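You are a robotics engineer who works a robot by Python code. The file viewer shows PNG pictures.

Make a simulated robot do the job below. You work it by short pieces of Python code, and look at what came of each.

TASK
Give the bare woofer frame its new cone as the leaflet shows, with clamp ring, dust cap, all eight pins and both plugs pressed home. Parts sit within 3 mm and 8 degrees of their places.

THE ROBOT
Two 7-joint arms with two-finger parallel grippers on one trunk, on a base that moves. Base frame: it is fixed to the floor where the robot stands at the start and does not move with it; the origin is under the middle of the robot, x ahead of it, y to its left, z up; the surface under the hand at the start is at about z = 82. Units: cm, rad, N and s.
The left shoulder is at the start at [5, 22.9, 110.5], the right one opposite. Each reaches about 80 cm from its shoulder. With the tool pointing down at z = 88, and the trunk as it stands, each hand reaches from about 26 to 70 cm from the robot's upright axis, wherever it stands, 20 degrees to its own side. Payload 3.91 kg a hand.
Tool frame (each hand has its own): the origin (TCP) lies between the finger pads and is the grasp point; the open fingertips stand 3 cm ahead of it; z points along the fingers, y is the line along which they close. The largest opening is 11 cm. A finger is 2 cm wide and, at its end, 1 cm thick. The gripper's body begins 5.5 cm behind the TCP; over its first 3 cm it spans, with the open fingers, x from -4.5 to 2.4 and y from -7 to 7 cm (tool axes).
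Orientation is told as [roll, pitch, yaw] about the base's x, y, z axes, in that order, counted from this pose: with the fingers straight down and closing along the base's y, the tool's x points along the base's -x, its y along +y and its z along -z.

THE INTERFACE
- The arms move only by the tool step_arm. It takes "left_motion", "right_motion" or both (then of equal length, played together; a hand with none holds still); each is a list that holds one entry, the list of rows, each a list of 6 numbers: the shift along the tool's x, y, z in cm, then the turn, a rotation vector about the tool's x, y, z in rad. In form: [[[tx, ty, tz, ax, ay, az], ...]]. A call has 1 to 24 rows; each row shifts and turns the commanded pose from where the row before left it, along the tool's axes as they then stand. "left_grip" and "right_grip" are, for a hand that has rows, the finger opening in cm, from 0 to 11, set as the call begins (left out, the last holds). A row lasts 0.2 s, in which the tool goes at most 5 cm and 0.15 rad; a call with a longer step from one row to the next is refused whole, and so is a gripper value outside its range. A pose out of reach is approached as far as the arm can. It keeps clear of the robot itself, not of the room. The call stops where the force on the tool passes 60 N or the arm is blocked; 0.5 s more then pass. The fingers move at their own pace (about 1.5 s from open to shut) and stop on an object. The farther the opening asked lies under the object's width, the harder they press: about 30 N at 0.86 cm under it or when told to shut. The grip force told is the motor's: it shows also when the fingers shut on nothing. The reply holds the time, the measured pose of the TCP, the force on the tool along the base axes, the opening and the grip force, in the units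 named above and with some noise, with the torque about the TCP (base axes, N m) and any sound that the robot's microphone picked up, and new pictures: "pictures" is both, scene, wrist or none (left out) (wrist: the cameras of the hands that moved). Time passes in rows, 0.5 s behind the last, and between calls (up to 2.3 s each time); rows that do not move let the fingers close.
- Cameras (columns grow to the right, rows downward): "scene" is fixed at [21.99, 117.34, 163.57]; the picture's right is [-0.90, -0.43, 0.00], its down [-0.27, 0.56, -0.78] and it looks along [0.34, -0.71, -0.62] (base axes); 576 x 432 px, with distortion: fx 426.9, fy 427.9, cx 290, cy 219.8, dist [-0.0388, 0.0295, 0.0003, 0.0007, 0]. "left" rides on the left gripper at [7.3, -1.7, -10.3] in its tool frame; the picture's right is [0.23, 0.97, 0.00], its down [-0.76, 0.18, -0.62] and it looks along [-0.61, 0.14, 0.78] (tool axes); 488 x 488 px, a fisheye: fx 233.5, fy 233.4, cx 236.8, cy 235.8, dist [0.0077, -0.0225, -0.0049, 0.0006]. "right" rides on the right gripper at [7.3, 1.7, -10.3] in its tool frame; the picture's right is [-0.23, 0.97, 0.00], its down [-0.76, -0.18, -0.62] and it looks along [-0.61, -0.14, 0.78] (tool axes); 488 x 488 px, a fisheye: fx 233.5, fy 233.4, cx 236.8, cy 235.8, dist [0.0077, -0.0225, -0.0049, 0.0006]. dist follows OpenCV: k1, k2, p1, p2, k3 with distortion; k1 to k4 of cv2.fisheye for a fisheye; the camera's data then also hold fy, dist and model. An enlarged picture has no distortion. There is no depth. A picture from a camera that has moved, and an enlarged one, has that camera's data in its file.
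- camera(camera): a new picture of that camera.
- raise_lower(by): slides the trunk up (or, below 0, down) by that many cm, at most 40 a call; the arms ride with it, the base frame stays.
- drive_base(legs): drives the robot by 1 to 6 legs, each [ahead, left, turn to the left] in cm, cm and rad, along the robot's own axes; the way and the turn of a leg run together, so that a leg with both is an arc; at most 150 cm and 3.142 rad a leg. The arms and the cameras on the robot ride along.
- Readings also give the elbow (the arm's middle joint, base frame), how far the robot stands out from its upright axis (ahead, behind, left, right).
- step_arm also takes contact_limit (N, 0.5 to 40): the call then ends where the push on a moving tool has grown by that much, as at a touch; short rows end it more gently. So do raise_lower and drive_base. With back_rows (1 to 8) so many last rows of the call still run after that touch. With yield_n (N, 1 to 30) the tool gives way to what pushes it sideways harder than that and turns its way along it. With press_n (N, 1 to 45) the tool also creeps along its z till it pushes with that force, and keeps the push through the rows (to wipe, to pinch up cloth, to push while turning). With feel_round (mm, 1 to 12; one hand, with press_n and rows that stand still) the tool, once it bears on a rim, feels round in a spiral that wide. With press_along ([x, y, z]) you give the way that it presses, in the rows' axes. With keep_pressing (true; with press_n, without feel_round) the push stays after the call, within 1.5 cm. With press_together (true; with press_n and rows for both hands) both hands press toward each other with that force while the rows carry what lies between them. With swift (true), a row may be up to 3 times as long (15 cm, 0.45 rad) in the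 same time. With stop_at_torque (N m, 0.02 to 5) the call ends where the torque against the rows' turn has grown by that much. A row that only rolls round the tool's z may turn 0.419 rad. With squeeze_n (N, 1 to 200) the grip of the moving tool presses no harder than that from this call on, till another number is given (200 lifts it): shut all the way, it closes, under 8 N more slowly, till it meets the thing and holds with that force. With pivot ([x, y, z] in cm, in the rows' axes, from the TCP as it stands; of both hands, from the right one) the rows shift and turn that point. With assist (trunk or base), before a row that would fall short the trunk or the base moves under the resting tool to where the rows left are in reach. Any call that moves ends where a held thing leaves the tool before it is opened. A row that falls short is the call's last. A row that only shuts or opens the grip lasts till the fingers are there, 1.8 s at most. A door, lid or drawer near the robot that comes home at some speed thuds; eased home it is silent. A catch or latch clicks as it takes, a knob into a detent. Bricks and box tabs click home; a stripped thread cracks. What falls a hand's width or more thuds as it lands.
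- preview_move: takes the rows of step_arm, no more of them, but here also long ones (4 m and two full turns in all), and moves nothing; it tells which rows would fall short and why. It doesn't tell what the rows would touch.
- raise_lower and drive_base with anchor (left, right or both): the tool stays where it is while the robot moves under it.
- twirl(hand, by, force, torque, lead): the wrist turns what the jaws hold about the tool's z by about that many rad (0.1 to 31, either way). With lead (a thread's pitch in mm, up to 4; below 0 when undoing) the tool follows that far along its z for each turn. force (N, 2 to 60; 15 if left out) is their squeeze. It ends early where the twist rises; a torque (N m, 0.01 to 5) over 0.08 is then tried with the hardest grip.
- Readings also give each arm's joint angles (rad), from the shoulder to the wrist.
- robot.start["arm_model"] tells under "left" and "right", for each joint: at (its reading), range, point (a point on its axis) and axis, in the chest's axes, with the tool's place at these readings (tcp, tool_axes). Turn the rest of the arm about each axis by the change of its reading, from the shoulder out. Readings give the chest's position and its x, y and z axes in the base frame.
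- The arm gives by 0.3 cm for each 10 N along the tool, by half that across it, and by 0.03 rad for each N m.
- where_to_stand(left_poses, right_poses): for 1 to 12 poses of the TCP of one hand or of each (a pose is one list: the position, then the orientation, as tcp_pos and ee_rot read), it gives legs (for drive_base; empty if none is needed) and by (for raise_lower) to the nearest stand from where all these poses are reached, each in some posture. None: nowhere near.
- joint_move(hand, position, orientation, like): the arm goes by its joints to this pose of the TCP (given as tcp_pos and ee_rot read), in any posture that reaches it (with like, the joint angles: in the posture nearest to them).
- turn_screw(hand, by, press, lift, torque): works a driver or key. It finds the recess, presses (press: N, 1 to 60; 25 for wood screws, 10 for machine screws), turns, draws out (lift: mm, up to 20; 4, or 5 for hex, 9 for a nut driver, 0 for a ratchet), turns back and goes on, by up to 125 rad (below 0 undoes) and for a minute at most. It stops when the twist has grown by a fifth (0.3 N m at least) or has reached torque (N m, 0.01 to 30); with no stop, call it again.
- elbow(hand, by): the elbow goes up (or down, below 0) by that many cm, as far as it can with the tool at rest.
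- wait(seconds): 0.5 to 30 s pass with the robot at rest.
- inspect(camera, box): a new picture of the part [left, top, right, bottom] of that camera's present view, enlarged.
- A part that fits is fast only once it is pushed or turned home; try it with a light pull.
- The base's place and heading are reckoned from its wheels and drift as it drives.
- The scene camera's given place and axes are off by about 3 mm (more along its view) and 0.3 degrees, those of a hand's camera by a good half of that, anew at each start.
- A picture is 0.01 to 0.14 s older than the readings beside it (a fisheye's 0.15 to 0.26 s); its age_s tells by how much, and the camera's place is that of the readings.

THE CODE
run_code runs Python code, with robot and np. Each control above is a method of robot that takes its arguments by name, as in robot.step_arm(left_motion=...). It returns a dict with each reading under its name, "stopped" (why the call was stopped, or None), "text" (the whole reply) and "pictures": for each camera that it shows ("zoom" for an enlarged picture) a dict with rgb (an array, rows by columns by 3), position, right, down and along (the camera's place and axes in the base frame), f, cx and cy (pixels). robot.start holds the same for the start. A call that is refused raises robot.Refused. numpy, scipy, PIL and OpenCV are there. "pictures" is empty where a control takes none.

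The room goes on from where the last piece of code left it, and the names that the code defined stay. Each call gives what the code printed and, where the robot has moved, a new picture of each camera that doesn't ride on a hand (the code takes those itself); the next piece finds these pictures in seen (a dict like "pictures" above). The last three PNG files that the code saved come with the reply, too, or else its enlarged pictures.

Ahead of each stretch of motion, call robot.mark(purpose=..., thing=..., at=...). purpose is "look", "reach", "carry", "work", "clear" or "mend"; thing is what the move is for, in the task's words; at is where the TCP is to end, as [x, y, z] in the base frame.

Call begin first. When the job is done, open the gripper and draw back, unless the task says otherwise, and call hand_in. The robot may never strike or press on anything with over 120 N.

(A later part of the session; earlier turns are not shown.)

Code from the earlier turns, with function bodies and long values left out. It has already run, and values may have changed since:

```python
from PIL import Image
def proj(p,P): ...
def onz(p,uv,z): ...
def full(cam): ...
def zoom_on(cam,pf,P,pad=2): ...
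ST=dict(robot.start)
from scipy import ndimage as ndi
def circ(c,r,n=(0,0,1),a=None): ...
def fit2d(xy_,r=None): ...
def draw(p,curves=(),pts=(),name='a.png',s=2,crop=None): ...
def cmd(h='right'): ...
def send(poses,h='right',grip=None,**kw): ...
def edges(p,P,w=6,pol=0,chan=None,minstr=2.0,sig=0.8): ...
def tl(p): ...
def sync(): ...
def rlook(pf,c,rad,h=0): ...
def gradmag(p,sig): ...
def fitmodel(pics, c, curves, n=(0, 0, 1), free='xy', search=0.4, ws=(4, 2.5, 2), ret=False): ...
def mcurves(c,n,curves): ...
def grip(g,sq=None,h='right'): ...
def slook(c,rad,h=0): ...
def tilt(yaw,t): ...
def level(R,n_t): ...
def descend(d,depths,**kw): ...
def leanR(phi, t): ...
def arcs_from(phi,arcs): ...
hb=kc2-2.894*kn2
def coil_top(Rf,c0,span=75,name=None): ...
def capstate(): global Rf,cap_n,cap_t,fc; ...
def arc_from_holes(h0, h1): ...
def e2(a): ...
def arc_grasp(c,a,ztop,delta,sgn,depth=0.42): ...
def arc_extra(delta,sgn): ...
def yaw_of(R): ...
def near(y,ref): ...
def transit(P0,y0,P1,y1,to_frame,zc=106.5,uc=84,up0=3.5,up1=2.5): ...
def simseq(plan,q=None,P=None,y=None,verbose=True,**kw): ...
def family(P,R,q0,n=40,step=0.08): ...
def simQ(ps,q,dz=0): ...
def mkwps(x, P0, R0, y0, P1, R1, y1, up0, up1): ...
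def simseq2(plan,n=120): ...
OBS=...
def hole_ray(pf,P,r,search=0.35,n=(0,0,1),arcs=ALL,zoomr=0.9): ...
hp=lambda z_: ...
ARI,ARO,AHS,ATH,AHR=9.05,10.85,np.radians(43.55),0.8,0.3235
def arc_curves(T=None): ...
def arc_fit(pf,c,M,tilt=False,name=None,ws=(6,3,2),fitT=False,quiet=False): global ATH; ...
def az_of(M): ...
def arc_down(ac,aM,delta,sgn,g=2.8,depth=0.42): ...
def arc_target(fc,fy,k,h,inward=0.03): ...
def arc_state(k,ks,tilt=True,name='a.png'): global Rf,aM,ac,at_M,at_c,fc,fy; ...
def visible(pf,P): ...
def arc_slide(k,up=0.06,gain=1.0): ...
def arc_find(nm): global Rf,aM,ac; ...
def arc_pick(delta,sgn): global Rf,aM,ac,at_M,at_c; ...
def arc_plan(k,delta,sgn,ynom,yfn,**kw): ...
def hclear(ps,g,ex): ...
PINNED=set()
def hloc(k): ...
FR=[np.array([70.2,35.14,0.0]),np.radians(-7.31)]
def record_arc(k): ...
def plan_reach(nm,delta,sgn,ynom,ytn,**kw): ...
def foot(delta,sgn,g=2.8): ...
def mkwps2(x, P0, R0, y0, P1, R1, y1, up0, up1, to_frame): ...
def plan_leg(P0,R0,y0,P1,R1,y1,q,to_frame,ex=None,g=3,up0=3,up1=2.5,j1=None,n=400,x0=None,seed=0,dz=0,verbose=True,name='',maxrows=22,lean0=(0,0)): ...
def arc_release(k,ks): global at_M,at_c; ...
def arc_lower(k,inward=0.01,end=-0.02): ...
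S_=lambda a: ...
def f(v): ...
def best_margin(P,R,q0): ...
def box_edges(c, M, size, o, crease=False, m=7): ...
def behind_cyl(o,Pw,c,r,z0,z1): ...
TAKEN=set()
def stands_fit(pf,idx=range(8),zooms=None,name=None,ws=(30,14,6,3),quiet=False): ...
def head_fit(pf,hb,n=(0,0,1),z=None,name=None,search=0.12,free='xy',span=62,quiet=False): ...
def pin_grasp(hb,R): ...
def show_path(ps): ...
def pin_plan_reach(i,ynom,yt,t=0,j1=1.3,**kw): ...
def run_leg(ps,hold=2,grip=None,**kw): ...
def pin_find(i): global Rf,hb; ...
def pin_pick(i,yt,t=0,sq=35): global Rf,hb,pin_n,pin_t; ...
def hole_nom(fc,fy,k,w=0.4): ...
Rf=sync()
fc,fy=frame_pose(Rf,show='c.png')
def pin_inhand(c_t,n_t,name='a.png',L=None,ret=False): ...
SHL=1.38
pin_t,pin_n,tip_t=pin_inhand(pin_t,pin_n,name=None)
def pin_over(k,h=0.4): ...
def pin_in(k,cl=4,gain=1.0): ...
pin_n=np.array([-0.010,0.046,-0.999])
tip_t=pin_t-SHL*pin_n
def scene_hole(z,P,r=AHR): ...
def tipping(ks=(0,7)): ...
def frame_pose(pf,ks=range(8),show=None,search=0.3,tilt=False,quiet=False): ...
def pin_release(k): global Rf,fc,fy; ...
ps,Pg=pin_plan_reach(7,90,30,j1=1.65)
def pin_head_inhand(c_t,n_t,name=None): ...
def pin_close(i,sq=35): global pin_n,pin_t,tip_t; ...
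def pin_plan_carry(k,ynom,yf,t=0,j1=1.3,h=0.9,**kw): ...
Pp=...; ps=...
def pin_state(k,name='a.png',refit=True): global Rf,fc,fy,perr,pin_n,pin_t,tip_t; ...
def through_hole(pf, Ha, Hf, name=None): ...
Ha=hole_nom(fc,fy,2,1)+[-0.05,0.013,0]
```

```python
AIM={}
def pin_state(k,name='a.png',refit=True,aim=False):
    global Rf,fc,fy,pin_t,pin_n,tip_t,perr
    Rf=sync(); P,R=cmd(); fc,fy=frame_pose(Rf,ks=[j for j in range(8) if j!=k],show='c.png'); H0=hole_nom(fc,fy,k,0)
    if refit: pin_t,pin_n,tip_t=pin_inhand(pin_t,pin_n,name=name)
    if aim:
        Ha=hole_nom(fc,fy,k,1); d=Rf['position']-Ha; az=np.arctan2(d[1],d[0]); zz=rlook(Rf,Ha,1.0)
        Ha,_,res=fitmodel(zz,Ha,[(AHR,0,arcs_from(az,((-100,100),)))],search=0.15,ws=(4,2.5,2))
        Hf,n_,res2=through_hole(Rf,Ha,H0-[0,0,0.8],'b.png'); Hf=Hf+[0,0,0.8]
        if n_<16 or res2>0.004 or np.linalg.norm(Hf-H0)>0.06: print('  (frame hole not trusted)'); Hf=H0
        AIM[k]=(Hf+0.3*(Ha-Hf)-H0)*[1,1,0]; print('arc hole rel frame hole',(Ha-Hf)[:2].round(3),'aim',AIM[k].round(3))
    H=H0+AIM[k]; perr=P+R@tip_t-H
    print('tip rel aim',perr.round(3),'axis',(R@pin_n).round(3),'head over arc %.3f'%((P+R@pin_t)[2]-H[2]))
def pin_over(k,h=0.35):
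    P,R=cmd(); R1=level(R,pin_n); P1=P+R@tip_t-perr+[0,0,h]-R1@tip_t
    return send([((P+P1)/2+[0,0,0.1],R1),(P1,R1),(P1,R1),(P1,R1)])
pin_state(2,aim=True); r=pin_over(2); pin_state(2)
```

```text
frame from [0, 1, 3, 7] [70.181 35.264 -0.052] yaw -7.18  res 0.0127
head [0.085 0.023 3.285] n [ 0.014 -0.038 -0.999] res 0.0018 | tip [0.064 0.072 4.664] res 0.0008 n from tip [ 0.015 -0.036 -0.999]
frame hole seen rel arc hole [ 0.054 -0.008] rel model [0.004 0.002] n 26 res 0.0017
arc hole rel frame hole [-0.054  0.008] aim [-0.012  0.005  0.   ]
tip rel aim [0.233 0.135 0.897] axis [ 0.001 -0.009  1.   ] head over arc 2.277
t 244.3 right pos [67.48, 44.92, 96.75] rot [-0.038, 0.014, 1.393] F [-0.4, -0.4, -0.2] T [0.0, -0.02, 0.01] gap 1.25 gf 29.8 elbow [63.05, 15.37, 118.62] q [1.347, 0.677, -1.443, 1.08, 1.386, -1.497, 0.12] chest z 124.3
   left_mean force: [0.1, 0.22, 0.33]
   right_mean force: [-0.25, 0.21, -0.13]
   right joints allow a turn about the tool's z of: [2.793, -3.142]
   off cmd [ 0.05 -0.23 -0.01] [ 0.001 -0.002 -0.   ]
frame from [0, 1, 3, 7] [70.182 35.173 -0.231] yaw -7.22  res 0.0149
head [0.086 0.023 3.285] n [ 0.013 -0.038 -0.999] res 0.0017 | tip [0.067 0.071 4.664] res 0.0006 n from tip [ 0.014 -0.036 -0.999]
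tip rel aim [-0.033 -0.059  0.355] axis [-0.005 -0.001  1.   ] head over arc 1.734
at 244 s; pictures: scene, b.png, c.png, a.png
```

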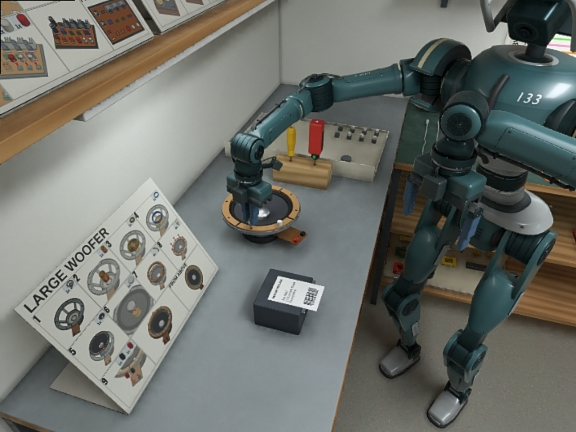

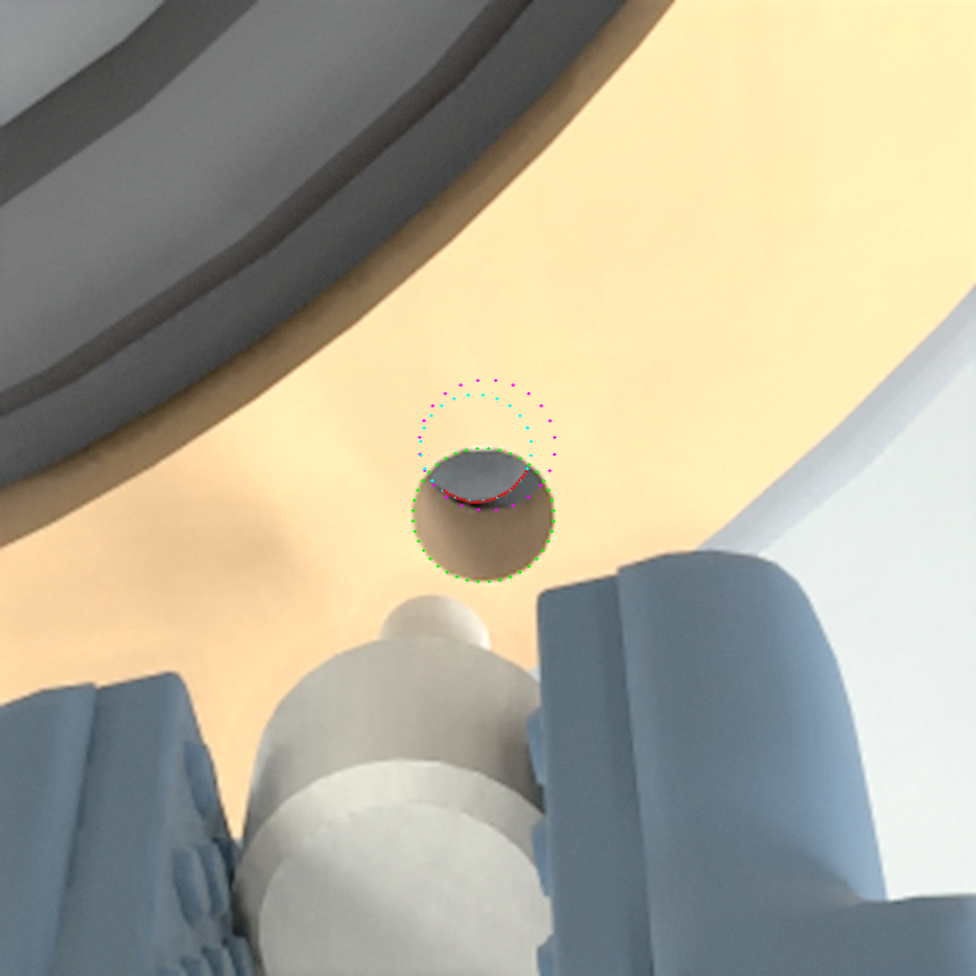

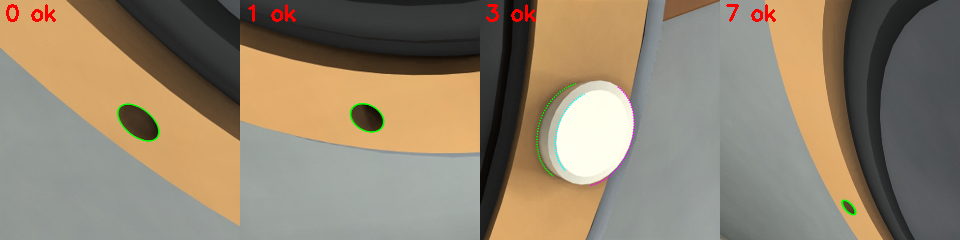

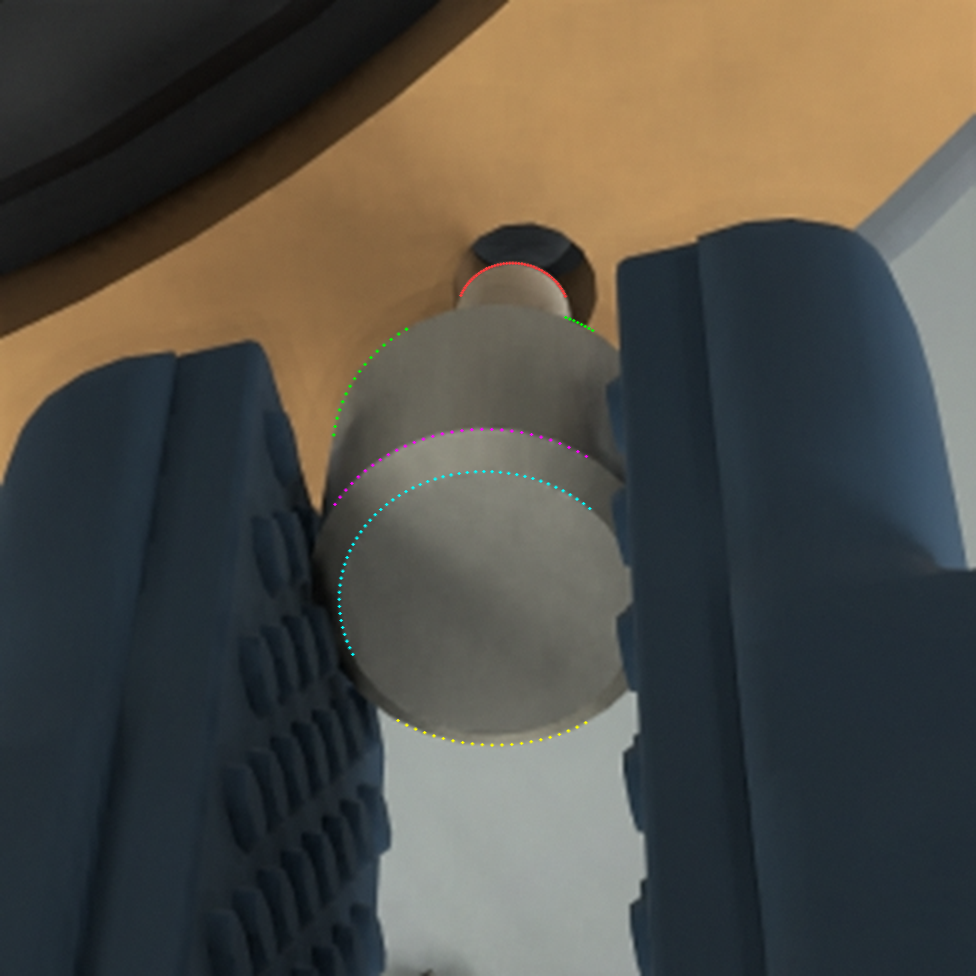

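```python
def pin_press(k,gain=0.85,over=0.78,cl=15):
    P,R=cmd(); D=perr[2]+SHL
    robot.mark(purpose='work',thing='pin',at=(P-[0,0,D]).tolist())
    n=int(np.ceil((D+over-0.1)/0.24)); zs=list(np.linspace(0.1,D+over,n+1))+[D+over]*2
    r=descend(-perr[:2]*gain,zs,contact_limit=cl); pin_state(k,refit=False); return r
def far_ks(k): return [j for j in (0,1,2,4,7) if j not in PINNED and j!=k]
r=pin_press(2); tipping((7,))
P,R=cmd(); z=slook(P+R@pin_t-[0,0,1.5],1.5,2.0); Image.fromarray(z['rgb']).resize((768,580),Image.LANCZOS).save('b.png')
```

```text
t 247.3 right pos [67.46, 44.89, 94.94] rot [-0.04, 0.012, 1.391] F [-0.6, -2.4, 13.7] T [-0.12, 0.05, -0.05] gap 1.25 gf 29.9 elbow [62.76, 16.09, 118.03] q [1.314, 0.661, -1.44, 1.045, 1.372, -1.463, 0.106] chest z 124.3
   left_mean force: [0.09, 0.31, 0.17]
   right_mean force: [-0.46, -2.61, 13.79]
   right joints allow a turn about the tool's z of: [2.967, -2.967]
   heard: snap
   off cmd [ 0.05 -0.16  0.87] [ 0.     0.    -0.002]
frame from [0, 1, 3, 7] [70.085 35.13  -0.05 ] yaw -7.16  res 0.0131
tip rel aim [ 0.028  0.01  -1.419] axis [-0.003 -0.002  1.   ] head over arc -0.039
far holes moved {7: [-0.32, -0.028]}
at 247 s; pictures: scene, c.png, b.png
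```

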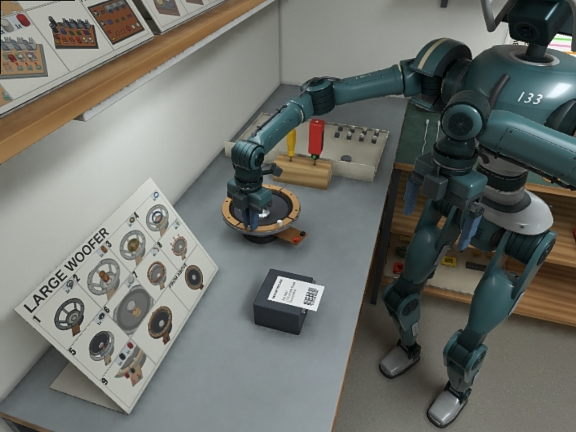

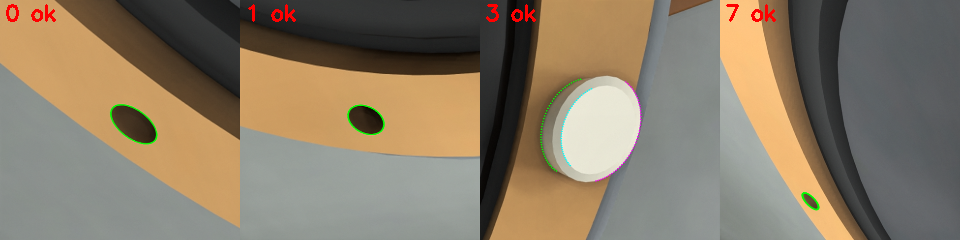

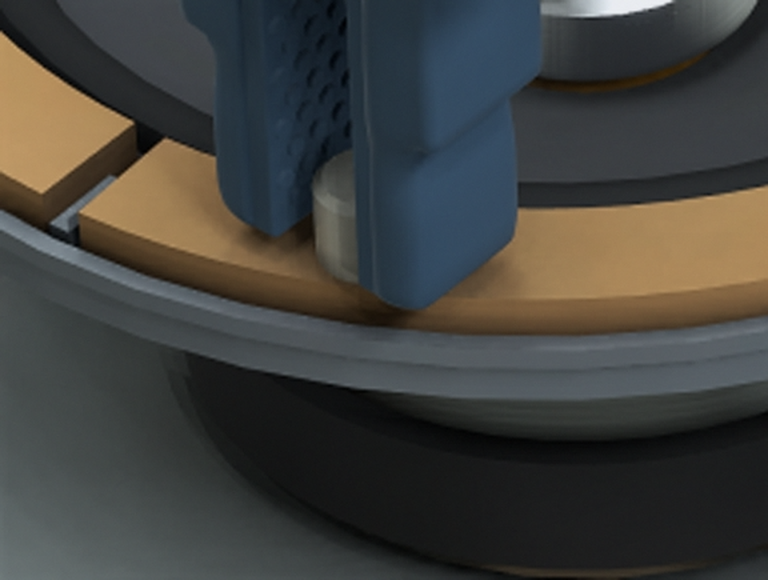

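```python
tipping((4,))
def pin_pull(k,r):
    F=r.get('right_mean force',r['right_contact_force'])[2]; h0=perr[2]; up=F/17.5+0.22
    r2=descend([0,0],[-0.4*up,-0.75*up,-0.95*up,-up,-up,-up]); pin_state(k,refit=False)
    ok=r2['right_mean force'][2]<-1.8 and perr[2]-h0<0.08; print('HOLDS' if ok else 'CHECK', r2['right_mean force'],round(perr[2]-h0,3)); return ok
if pin_pull(2,r):
    pin_release(2); ps,Pg=pin_plan_reach(2,80,20,j1=1.3)
```

```text
far holes moved {4: [0.001, -0.002]}
t 248.6 right pos [67.47, 44.9, 94.95] rot [-0.038, 0.016, 1.394] F [-0.5, 0.7, -5.0] T [0.01, 0.03, -0.03] gap 1.25 gf 29.7 elbow [62.83, 15.98, 117.97] q [1.316, 0.665, -1.438, 1.054, 1.372, -1.468, 0.11] chest z 124.2
   left_mean force: [0.4, -0.19, -0.18]
   right_mean force: [-0.24, 0.74, -4.52]
   right joints allow a turn about the tool's z of: [2.967, -2.967]
   off cmd [ 0.13 -0.11 -1.05] [-0.005  0.002  0.002]
frame from [0, 1, 3, 7] [70.246 35.019 -0.028] yaw -7.05  res 0.0138
tip rel aim [ 0.027  0.013 -1.434] axis [-0.004 -0.     1.   ] head over arc -0.054
HOLDS [-0.24, 0.74, -4.52] -0.015
t 250.0 right pos [67.47, 44.91, 94.96] rot [-0.037, 0.013, 1.394] F [-0.2, 0.0, -0.1] T [-0.02, 0.03, 0.01] gap 2.76 gf 0.1 elbow [62.96, 16.05, 118.04] q [1.314, 0.663, -1.438, 1.051, 1.372, -1.468, 0.108] chest z 124.2
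   left_mean force: [-0.06, -0.07, -0.06]
   right_mean force: [-0.12, 0.01, -0.33]
   right joints allow a turn about the tool's z of: [2.967, -2.967]
   off cmd [-0.01 -0.   -0.04] [ 0.001  0.003 -0.002]
frame from [0, 1, 3, 7] [70.237 35.02  -0.031] yaw -7.03  res 0.0143
head rel nominal (z assumed) [-0.008 -0.006  0.   ]
 cost 21.4 23 rows arm 6.4 hand 2.8 wall 2.9 err 0.02 dq 0.13 mar 0.14 s6 0.80 L 89 q [ 1.32  2.4  -2.23  1.45  1.96 -0.8  -0.41] lean [0.05 0.  ] yawf [0.53 0.55 0.63]
73 35 96.3 | 73 34 98.1 | 75 31 98.5 | 76 26 98.6 | 78 22 98.7 | 79 18 98.7 | 80 13 98.8 | 81 9 98.8 | 82 5 98.9 | 83 0 99.1 | 84 -4 99.2 | 84 -9 99.3 | 83 -13 99.0 | 81 -17 97.8 | 79 -21 96.2 | 76 -25 94.7 | 74 -28 93.5 | 71 -32 92.9 | 68 -35 92.6 | 65 -38 92.1 | 63 -40 91.1 | 63 -40 89.4 | 63 -40 88.9
at 250 s; pictures: scene, c.png, a.png, b.png
```

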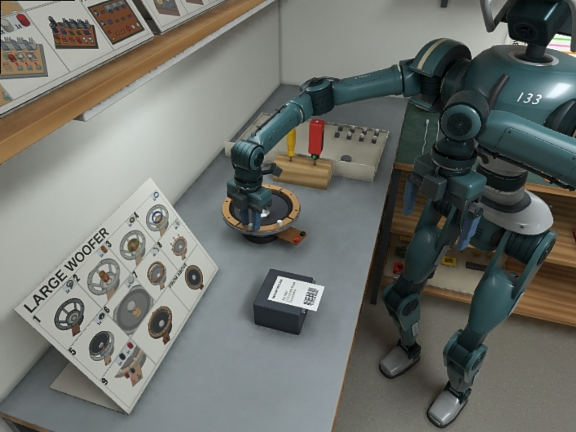

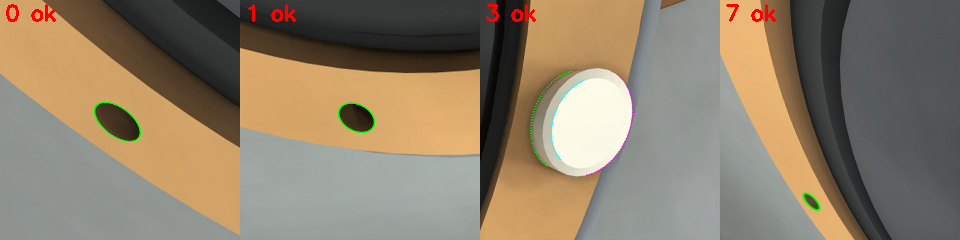

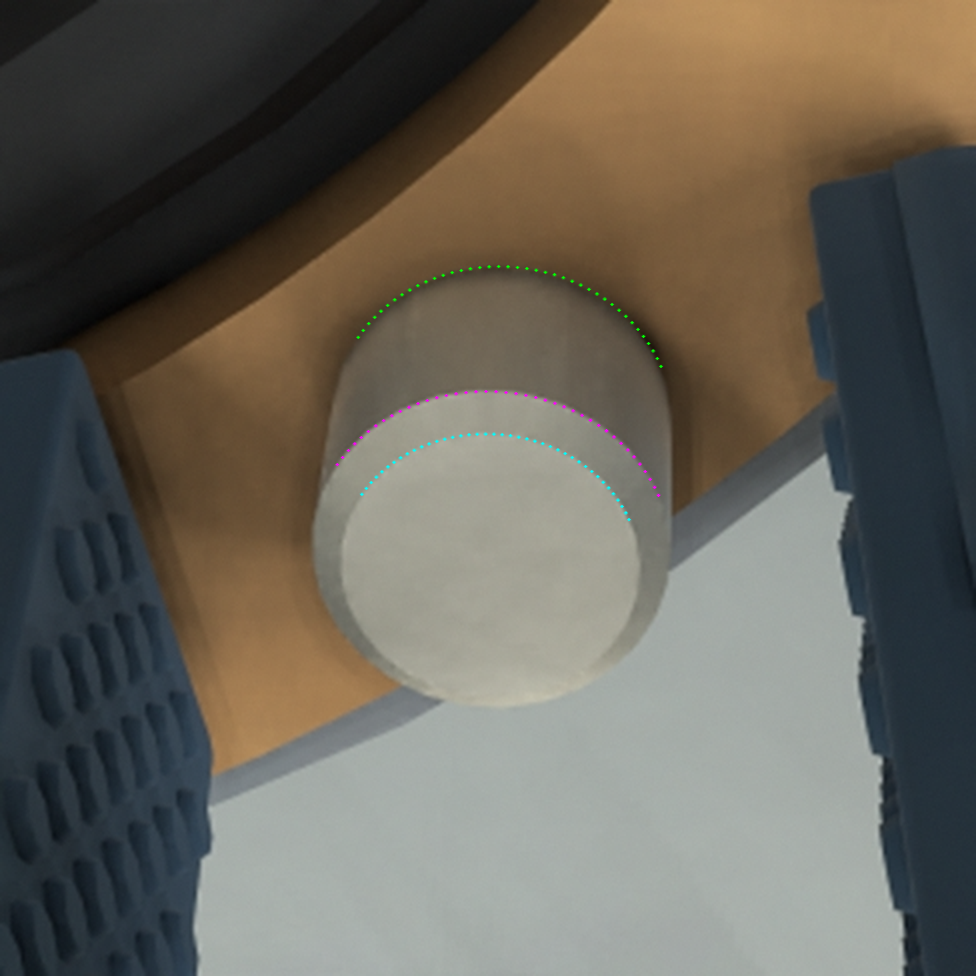

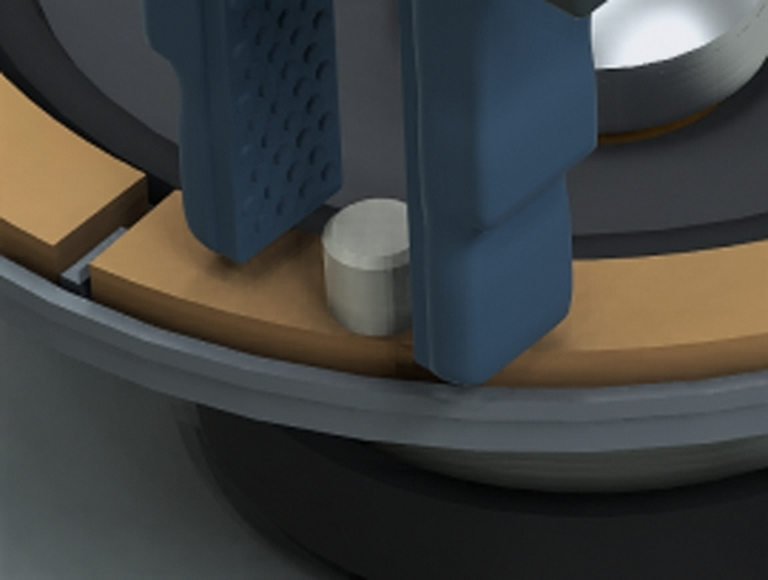

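```python
robot.mark(purpose='reach',thing='pin',at=Pg.tolist())
r=run_leg(ps); pin_find(2)
if pin_pick(2,20): ps,Pp=pin_plan_carry(1,20,70,maxrows=23)
```

```text
t 254.9 right pos [68.0, -30.85, 89.54] rot [-0.002, 0.001, 0.348] F [0.7, 0.0, -0.8] T [-0.02, 0.0, 0.05] gap 2.76 gf 0.1 elbow [45.02, -28.06, 127.9] q [1.333, 2.436, -2.192, 1.471, 1.904, -0.84, -0.387] chest z 124.0
   right joints allow a turn about the tool's z of: [3.84, -2.618]
   off cmd [-0.2  -0.06  0.66] [-0.002  0.    -0.001]
stands [1, 2, 5, 0, 6] shift [ 0.067 -0.096 -0.014] yaw 0.48 res 0.0019 n=147
head bottom [ 68.25  -30.869  84.176] res 0.0020
head bottom in tool [-0.101  0.059  5.463]
t 257.1 right pos [68.11, -30.74, 87.37] rot [-0.004, 0.003, 0.348] F [0.1, 0.3, 0.0] T [-0.03, -0.02, 0.02] gap 2.76 gf 0.1 elbow [46.04, -27.78, 126.53] q [1.389, 2.405, -2.255, 1.435, 1.89, -0.808, -0.382] chest z 124.0
   left_mean force: [-0.12, -0.53, -0.09]
   right_mean force: [0.11, 0.13, -0.3]
   right joints allow a turn about the tool's z of: [3.84, -2.618]
   off cmd [-0.14  0.13 -0.1 ] [-0.005  0.001 -0.001]
stands [1, 2, 5, 0, 6] shift [-0.063 -0.043 -0.021] yaw 0.41 res 0.0012 n=147
head bottom [ 68.124 -30.815  84.169] res 0.0022
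head bottom in tool [ 0.056 -0.03   3.242]
error [-0.045 -0.124 -0.056]
t 257.9 right pos [68.11, -30.74, 87.37] rot [-0.004, 0.003, 0.348] F [-0.9, 0.2, 0.6] T [0.01, 0.0, -0.04] gap 1.29 gf 30.0 elbow [46.04, -27.78, 126.53] q [1.389, 2.405, -2.255, 1.435, 1.89, -0.808, -0.382] chest z 124.0
   left_mean force: [-0.01, -0.1, -0.08]
   right_mean force: [-0.25, -0.09, 0.13]
   right joints allow a turn about the tool's z of: [3.84, -2.618]
   off cmd [-0.05  0.02 -0.04] [-0.001  0.003 -0.002]
stands [1, 2, 5, 0, 6] shift [-0.059 -0.08  -0.04 ] yaw 0.42 res 0.0016 n=135
head bottom [ 68.123 -30.809  84.15 ] res 0.0022
head bottom in tool [ 0.055 -0.025  3.26 ]
head in hand [ 0.06  -0.038  3.26 ] n [-0.018  0.045 -0.999] res 0.0016
 cost 15.5 22 rows arm 5.8 hand 2.9 wall 2.1 err 0.01 dq 0.16 mar 0.12 s6 0.82 L 85 q [ 1.33  0.64 -1.29  0.71  1.39 -1.5  -0.06] lean [0.02 0.04] yawf [0.44 0.46 0.98]
63 -40 88.7 | 63 -40 91.0 | 64 -38 92.8 | 67 -35 94.1 | 69 -32 95.1 | 72 -28 96.1 | 75 -24 97.0 | 77 -21 97.7 | 80 -17 98.3 | 82 -13 98.8 | 83 -8 99.1 | 84 -4 99.3 | 84 1 99.4 | 83 5 99.5 | 83 10 99.5 | 83 14 99.5 | 83 19 99.5 | 82 23 99.5 | 81 28 99.4 | 81 32 99.3 | 81 32 97.8 | 81 32 97.3
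at 258 s; pictures: scene, a.png, b.png
```

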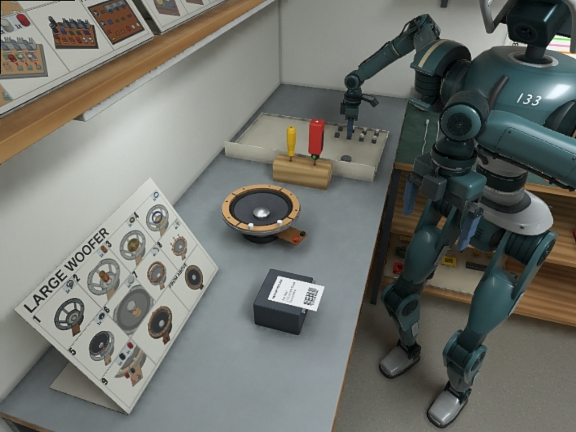

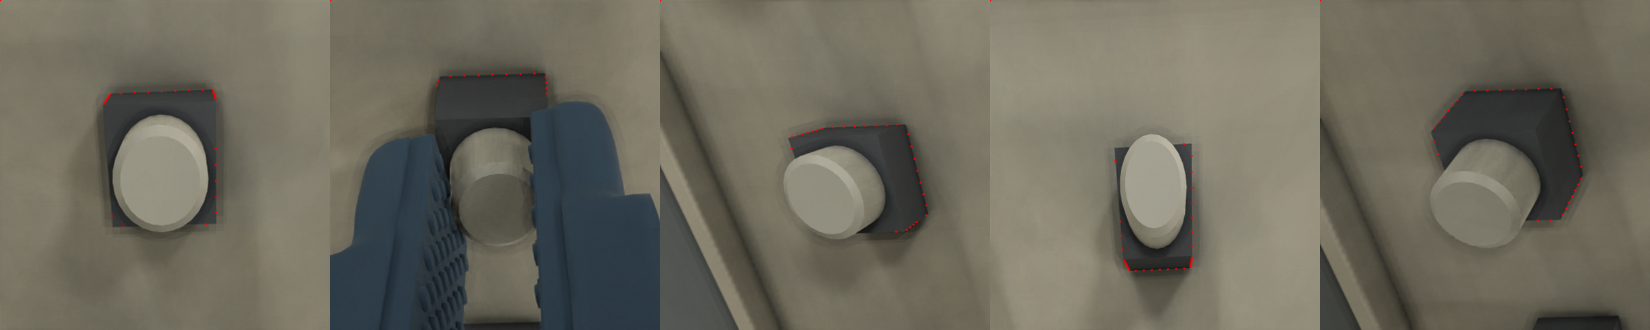

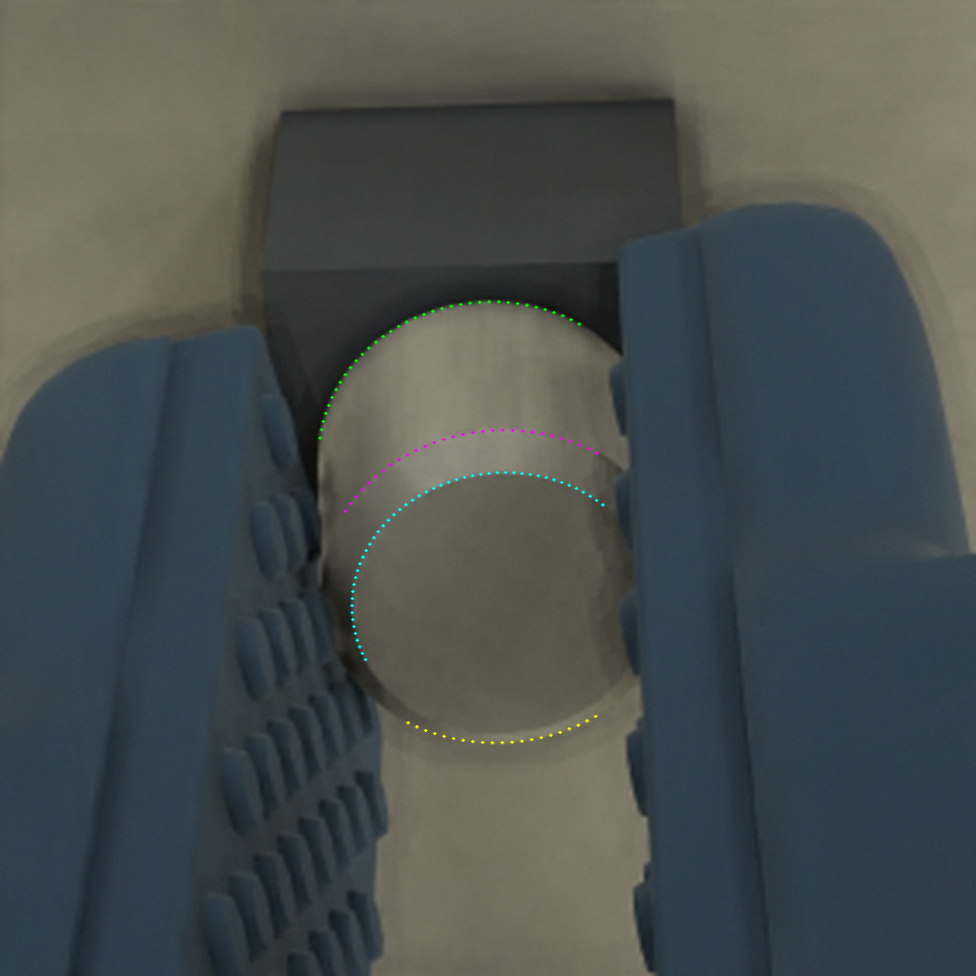

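```python
def pin_carry(k,ps,Pp):
    robot.mark(purpose='carry',thing='pin',at=(Pp-[0,0,SHL+0.9]).tolist())
    r=run_leg(ps); pin_state(k,aim=True)
    if np.linalg.norm(perr[:2])>0.8 or not 0.4<perr[2]<1.6: print('CHECK'); return False
    if np.linalg.norm(perr[:2])>0.08 or np.linalg.norm((cmd()[1]@pin_n)[:2])>0.015: pin_over(k); pin_state(k)
    return True
pin_carry(1,ps,Pp)
```

```text
t 262.7 right pos [75.65, 43.99, 97.21] rot [0.045, -0.016, 1.222] F [0.6, -0.1, 0.0] T [-0.02, 0.01, 0.0] gap 1.29 gf 29.7 elbow [62.1, 17.07, 118.92] q [1.339, 0.625, -1.307, 0.67, 1.403, -1.489, -0.082] chest z 124.2
   left_mean force: [0.35, 0.12, -0.11]
   right_mean force: [0.8, 0.02, -0.23]
   right joints allow a turn about the tool's z of: [2.967, -2.793]
   off cmd [ 0.37  0.12 -0.13] [-0.002  0.001  0.001]
frame from [0, 2, 3, 7] [70.156 35.1   -0.06 ] yaw -7.13  res 0.0200
head [ 0.051 -0.029  3.26 ] n [-0.008  0.033 -0.999] res 0.0018 | tip [ 0.058 -0.078  4.64 ] res 0.0006 n from tip [-0.006  0.035 -0.999]
frame hole seen rel arc hole [-0.033  0.045] rel model [-0.018  0.056] n 16 res 0.0076
  (frame hole not trusted)
arc hole rel frame hole [0.015 0.011] aim [0.005 0.003 0.   ]
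tip rel aim [0.337 0.167 0.843] axis [ 0.005 -0.012  1.   ] head over arc 2.223
t 263.6 right pos [75.24, 43.69, 96.72] rot [0.04, -0.009, 1.22] F [0.4, -0.1, -0.4] T [0.01, -0.02, 0.03] gap 1.29 gf 30.5 elbow [62.21, 16.93, 118.77] q [1.326, 0.635, -1.311, 0.705, 1.398, -1.487, -0.058] chest z 124.2
   left_mean force: [0.14, -0.07, -0.27]
   right_mean force: [-0.02, 0.4, 0.26]
   right joints allow a turn about the tool's z of: [2.967, -2.967]
   off cmd [-0.   -0.19 -0.01] [0.005 0.003 0.001]
frame from [0, 2, 3, 7] [70.205 35.099 -0.033] yaw -7.11  res 0.0135
head [ 0.052 -0.032  3.26 ] n [-0.008  0.035 -0.999] res 0.0014 | tip [ 0.061 -0.081  4.64 ] res 0.0007 n from tip [-0.007  0.035 -0.999]
tip rel aim [-0.069 -0.018  0.358] axis [ 0.003 -0.004  1.   ] head over arc 1.738
at 264 s; pictures: scene, b.png, c.png, a.png
```

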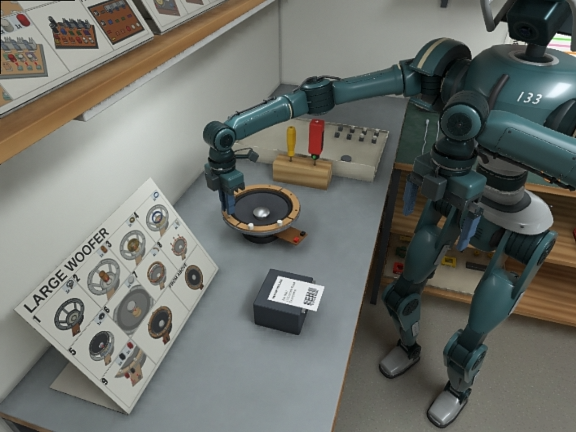

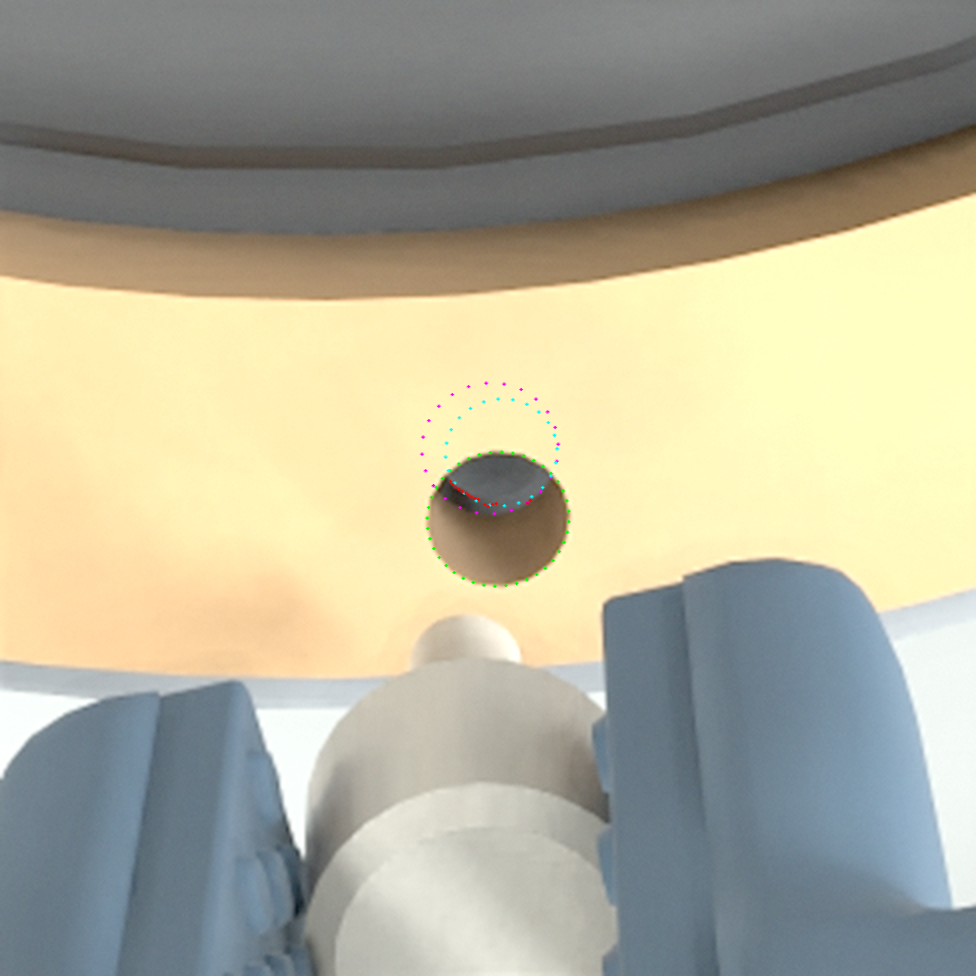

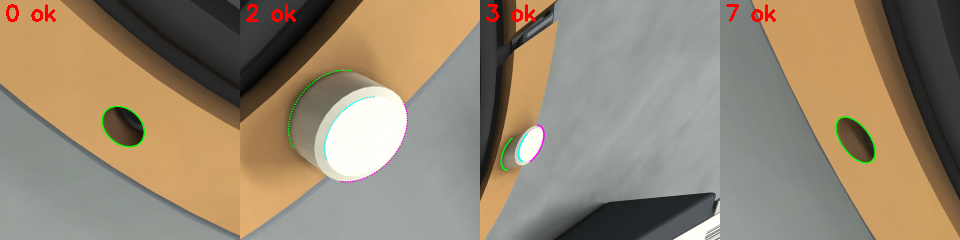

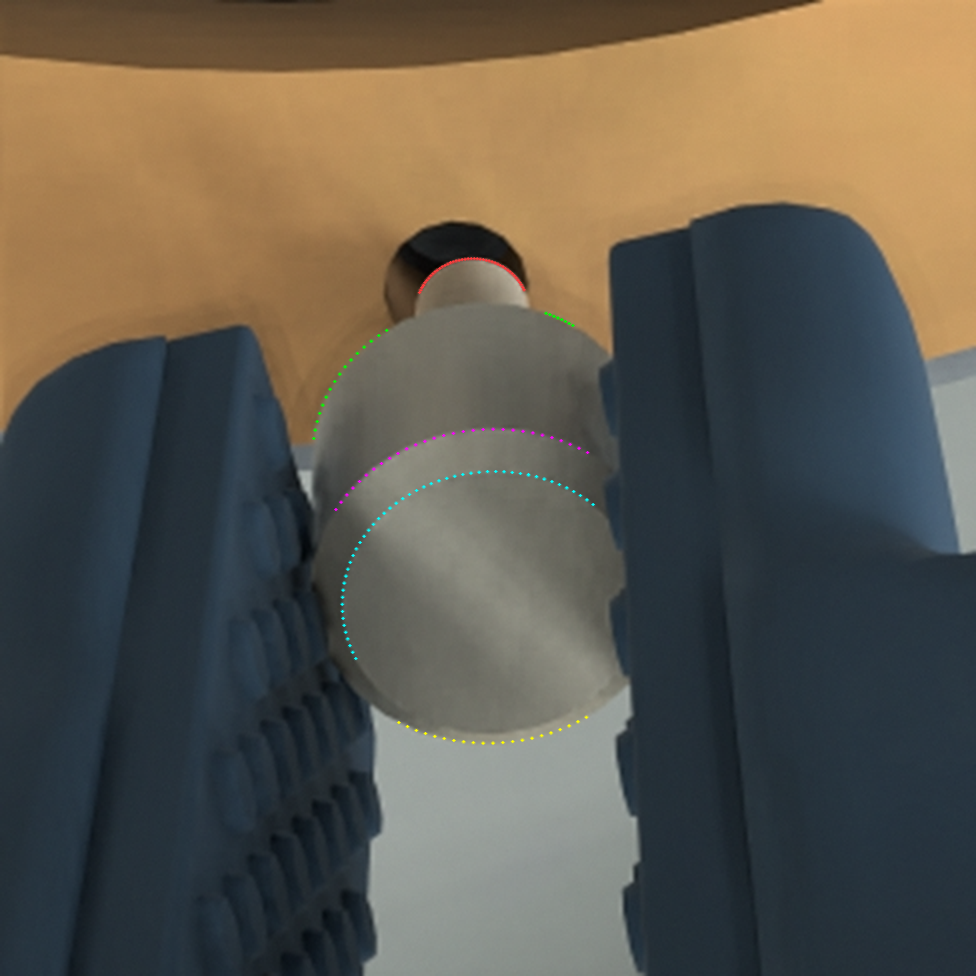

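```python
def pin_finish(k,gain=0.8):
    r=pin_press(k,gain=gain)
    if 'snap' not in r['text'] or perr[2]+SHL>0.1:
        P,R=cmd(); z=slook(P+R@pin_t-[0,0,1.5],1.5,2.0); Image.fromarray(z['rgb']).resize((768,580),Image.LANCZOS).save('b.png'); print('NO SNAP'); return False
    if not pin_pull(k,r): return False
    pin_release(k); return True
if pin_finish(1,0.7): ps,Pg=pin_plan_reach(6,70,20,j1=1.45)
```

```text
t 266.6 right pos [75.34, 43.76, 95.06] rot [0.038, -0.01, 1.219] F [1.3, -2.2, 12.8] T [-0.14, 0.0, 0.0] gap 1.29 gf 29.7 elbow [61.52, 17.24, 117.51] q [1.297, 0.609, -1.304, 0.653, 1.389, -1.452, -0.084] chest z 124.3
   left_mean force: [-0.06, -0.01, 0.49]
   right_mean force: [0.35, -2.19, 13.29]
   right joints allow a turn about the tool's z of: [2.967, -2.793]
   heard: snap
   off cmd [ 0.06 -0.09  0.81] [-0.    -0.001 -0.001]
frame from [0, 2, 3, 7] [70.202 35.138 -0.015] yaw -7.10  res 0.0091
tip rel aim [ 0.002 -0.023 -1.419] axis [-0.    -0.007  1.   ] head over arc -0.039
t 267.9 right pos [75.36, 43.77, 95.06] rot [0.039, -0.008, 1.221] F [-0.9, 0.8, -5.2] T [-0.05, 0.0, 0.02] gap 1.28 gf 30.5 elbow [62.05, 17.18, 118.13] q [1.318, 0.62, -1.363, 0.665, 1.438, -1.44, -0.075] chest z 124.3
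   left_mean force: [-0.24, 0.19, 0.48]
   right_mean force: [-0.01, 0.37, -4.38]
   right joints allow a turn about the tool's z of: [2.967, -2.793]
   off cmd [ 0.08 -0.09 -0.93] [-0.005  0.003  0.001]
frame from [0, 2, 3, 7] [70.302 35.039 -0.029] yaw -7.15  res 0.0119
tip rel aim [ 0.005 -0.021 -1.417] axis [ 0.002 -0.004  1.   ] head over arc -0.037
HOLDS [-0.01, 0.37, -4.38] 0.002
t 269.3 right pos [75.35, 43.78, 95.07] rot [0.039, -0.01, 1.221] F [0.3, 0.4, -0.8] T [0.02, -0.03, 0.0] gap 2.74 gf 0.0 elbow [61.72, 17.14, 118.22] q [1.318, 0.616, -1.361, 0.66, 1.436, -1.44, -0.079] chest z 124.3
   left_mean force: [0.09, -0.17, 0.21]
   right_mean force: [0.05, -0.15, -0.15]
   right joints allow a turn about the tool's z of: [2.967, -2.793]
   off cmd [-0.05  0.01  0.08] [0.001 0.    0.001]
frame from [0, 2, 3, 7] [70.308 35.031 -0.044] yaw -7.15  res 0.0113
head rel nominal (z assumed) [ 0.008 -0.04   0.   ]
 cost 21.2 23 rows arm 6.1 hand 2.8 wall 2.6 err 0.02 dq 0.18 mar 0.17 s6 0.89 L 90 q [ 1.42  2.38 -2.29  1.18  2.08 -0.89 -0.66] lean [0.01 0.03] yawf [0.15 0.46 0.52]
81 32 96.3 | 81 31 98.1 | 82 27 98.2 | 82 22 98.2 | 83 18 98.3 | 84 13 98.3 | 84 9 98.3 | 84 4 98.4 | 84 -0 98.5 | 84 -5 98.7 | 83 -9 98.8 | 82 -14 98.6 | 80 -18 98.1 | 78 -22 97.5 | 76 -26 96.7 | 74 -29 95.9 | 71 -33 95.0 | 69 -37 94.3 | 67 -41 93.6 | 64 -45 92.7 | 63 -46 91.2 | 63 -46 89.4 | 63 -46 88.9
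at 269 s; pictures: scene, c.png, a.png, b.png
```

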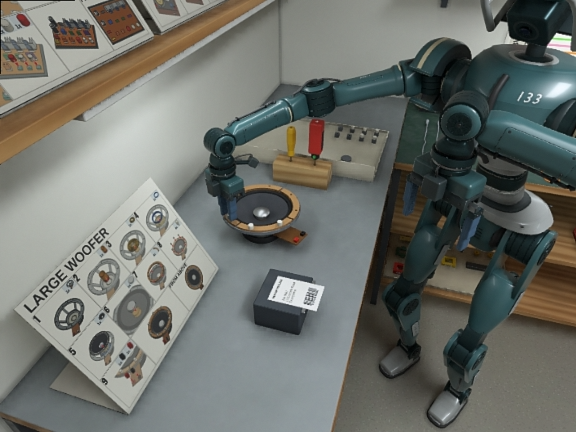

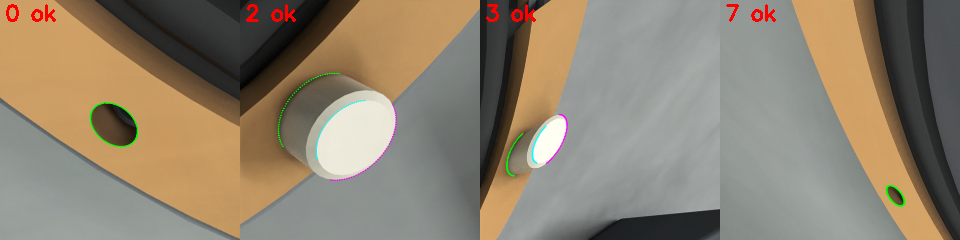

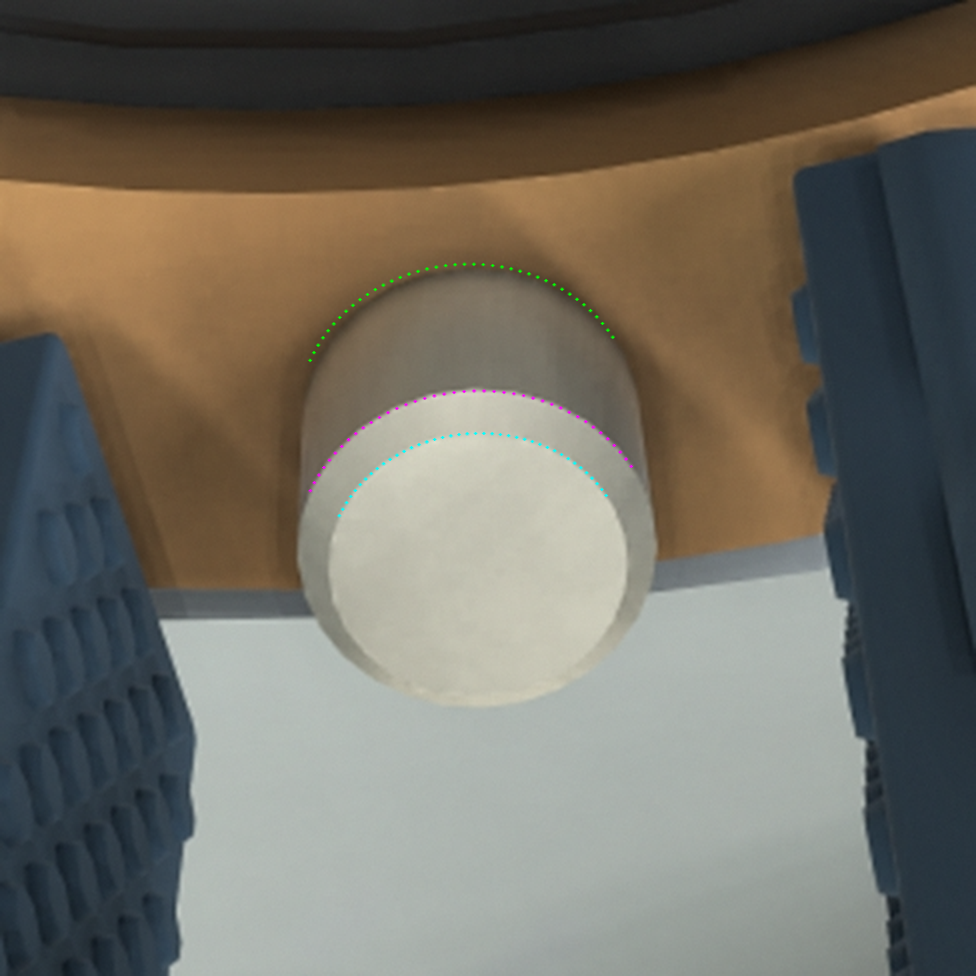

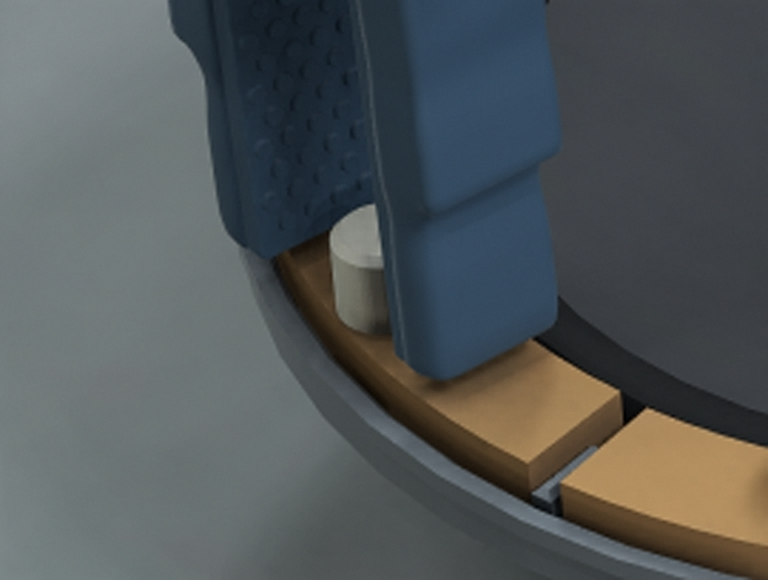

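```python
robot.mark(purpose='reach',thing='pin',at=Pg.tolist())
r=run_leg(ps); pin_find(6)
if pin_pick(6,20): ps,Pp=pin_plan_carry(0,20,70,maxrows=23)
```

```text
t 274.2 right pos [68.69, -36.59, 89.32] rot [0.0, 0.001, 0.345] F [0.4, -0.5, -0.3] T [0.0, -0.01, 0.0] gap 2.74 gf 0.0 elbow [45.97, -27.93, 125.74] q [1.433, 2.409, -2.246, 1.204, 2.016, -0.916, -0.625] chest z 124.1
   right joints allow a turn about the tool's z of: [4.014, -2.443]
   off cmd [-0.39  0.13  0.44] [-0.     0.001 -0.004]
stands [5, 6, 1, 4, 2] shift [-0.085 -0.01  -0.089] yaw 0.46 res 0.0019 n=164
head bottom [ 69.025 -36.709  84.101] res 0.0022
head bottom in tool [-0.16  -0.268  5.203]
t 276.2 right pos [68.98, -36.73, 87.44] rot [0.001, -0.001, 0.346] F [-0.1, -0.6, 0.0] T [-0.04, 0.03, 0.0] gap 2.74 gf 0.1 elbow [46.45, -28.13, 124.26] q [1.503, 2.388, -2.299, 1.147, 2.005, -0.908, -0.646] chest z 124.1
   left_mean force: [0.54, 0.08, 0.49]
   right_mean force: [-0.03, 0.07, -0.28]
   right joints allow a turn about the tool's z of: [3.84, -2.269]
   off cmd [-0.05 -0.02  0.05] [ 0.001 -0.001 -0.003]
stands [5, 6, 1, 4, 2] shift [-0.082 -0.023 -0.138] yaw 0.44 res 0.0012 n=161
head bottom [ 69.03  -36.718  84.052] res 0.0022
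head bottom in tool [-0.071  0.091  3.337]
error [-0.071  0.101 -0.002]
t 277.1 right pos [68.98, -36.73, 87.44] rot [0.001, -0.001, 0.346] F [0.0, 0.4, -0.6] T [0.0, -0.01, 0.02] gap 1.29 gf 30.4 elbow [46.45, -28.13, 124.26] q [1.503, 2.388, -2.299, 1.147, 2.005, -0.908, -0.646] chest z 124.1
   left_mean force: [0.0, -0.01, -0.11]
   right_mean force: [-0.06, 0.14, -0.05]
   right joints allow a turn about the tool's z of: [3.84, -2.269]
   off cmd [-0.01  0.09  0.05] [ 0.002 -0.001 -0.001]
stands [5, 6, 1, 4, 2] shift [-0.088 -0.023 -0.142] yaw 0.44 res 0.0013 n=149
head bottom [ 69.061 -36.806  84.048] res 0.0057
head bottom in tool [-0.069 -0.012  3.34 ]
head in hand [-0.074  0.027  3.34 ] n [ 0.006 -0.04  -0.999] res 0.0023
 cost 15.1 22 rows arm 5.4 hand 2.9 wall 2.0 err 0.01 dq 0.15 mar 0.15 s6 0.92 L 84 q [ 1.27  0.81 -1.21  0.86  1.28 -1.54 -0.09] lean [0.01 0.01] yawf [0.44 0.64 1.  ]
63 -47 88.7 | 63 -46 90.9 | 64 -45 91.9 | 66 -42 92.6 | 68 -38 93.5 | 71 -35 94.7 | 73 -31 95.9 | 76 -27 97.0 | 78 -24 98.0 | 80 -20 98.9 | 82 -15 99.5 | 83 -11 99.7 | 83 -6 99.7 | 84 -2 99.5 | 84 3 99.4 | 84 7 99.4 | 84 12 99.4 | 84 17 99.4 | 84 21 99.3 | 84 25 99.3 | 84 26 97.9 | 84 26 97.4
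at 277 s; pictures: scene, a.png, b.png
```

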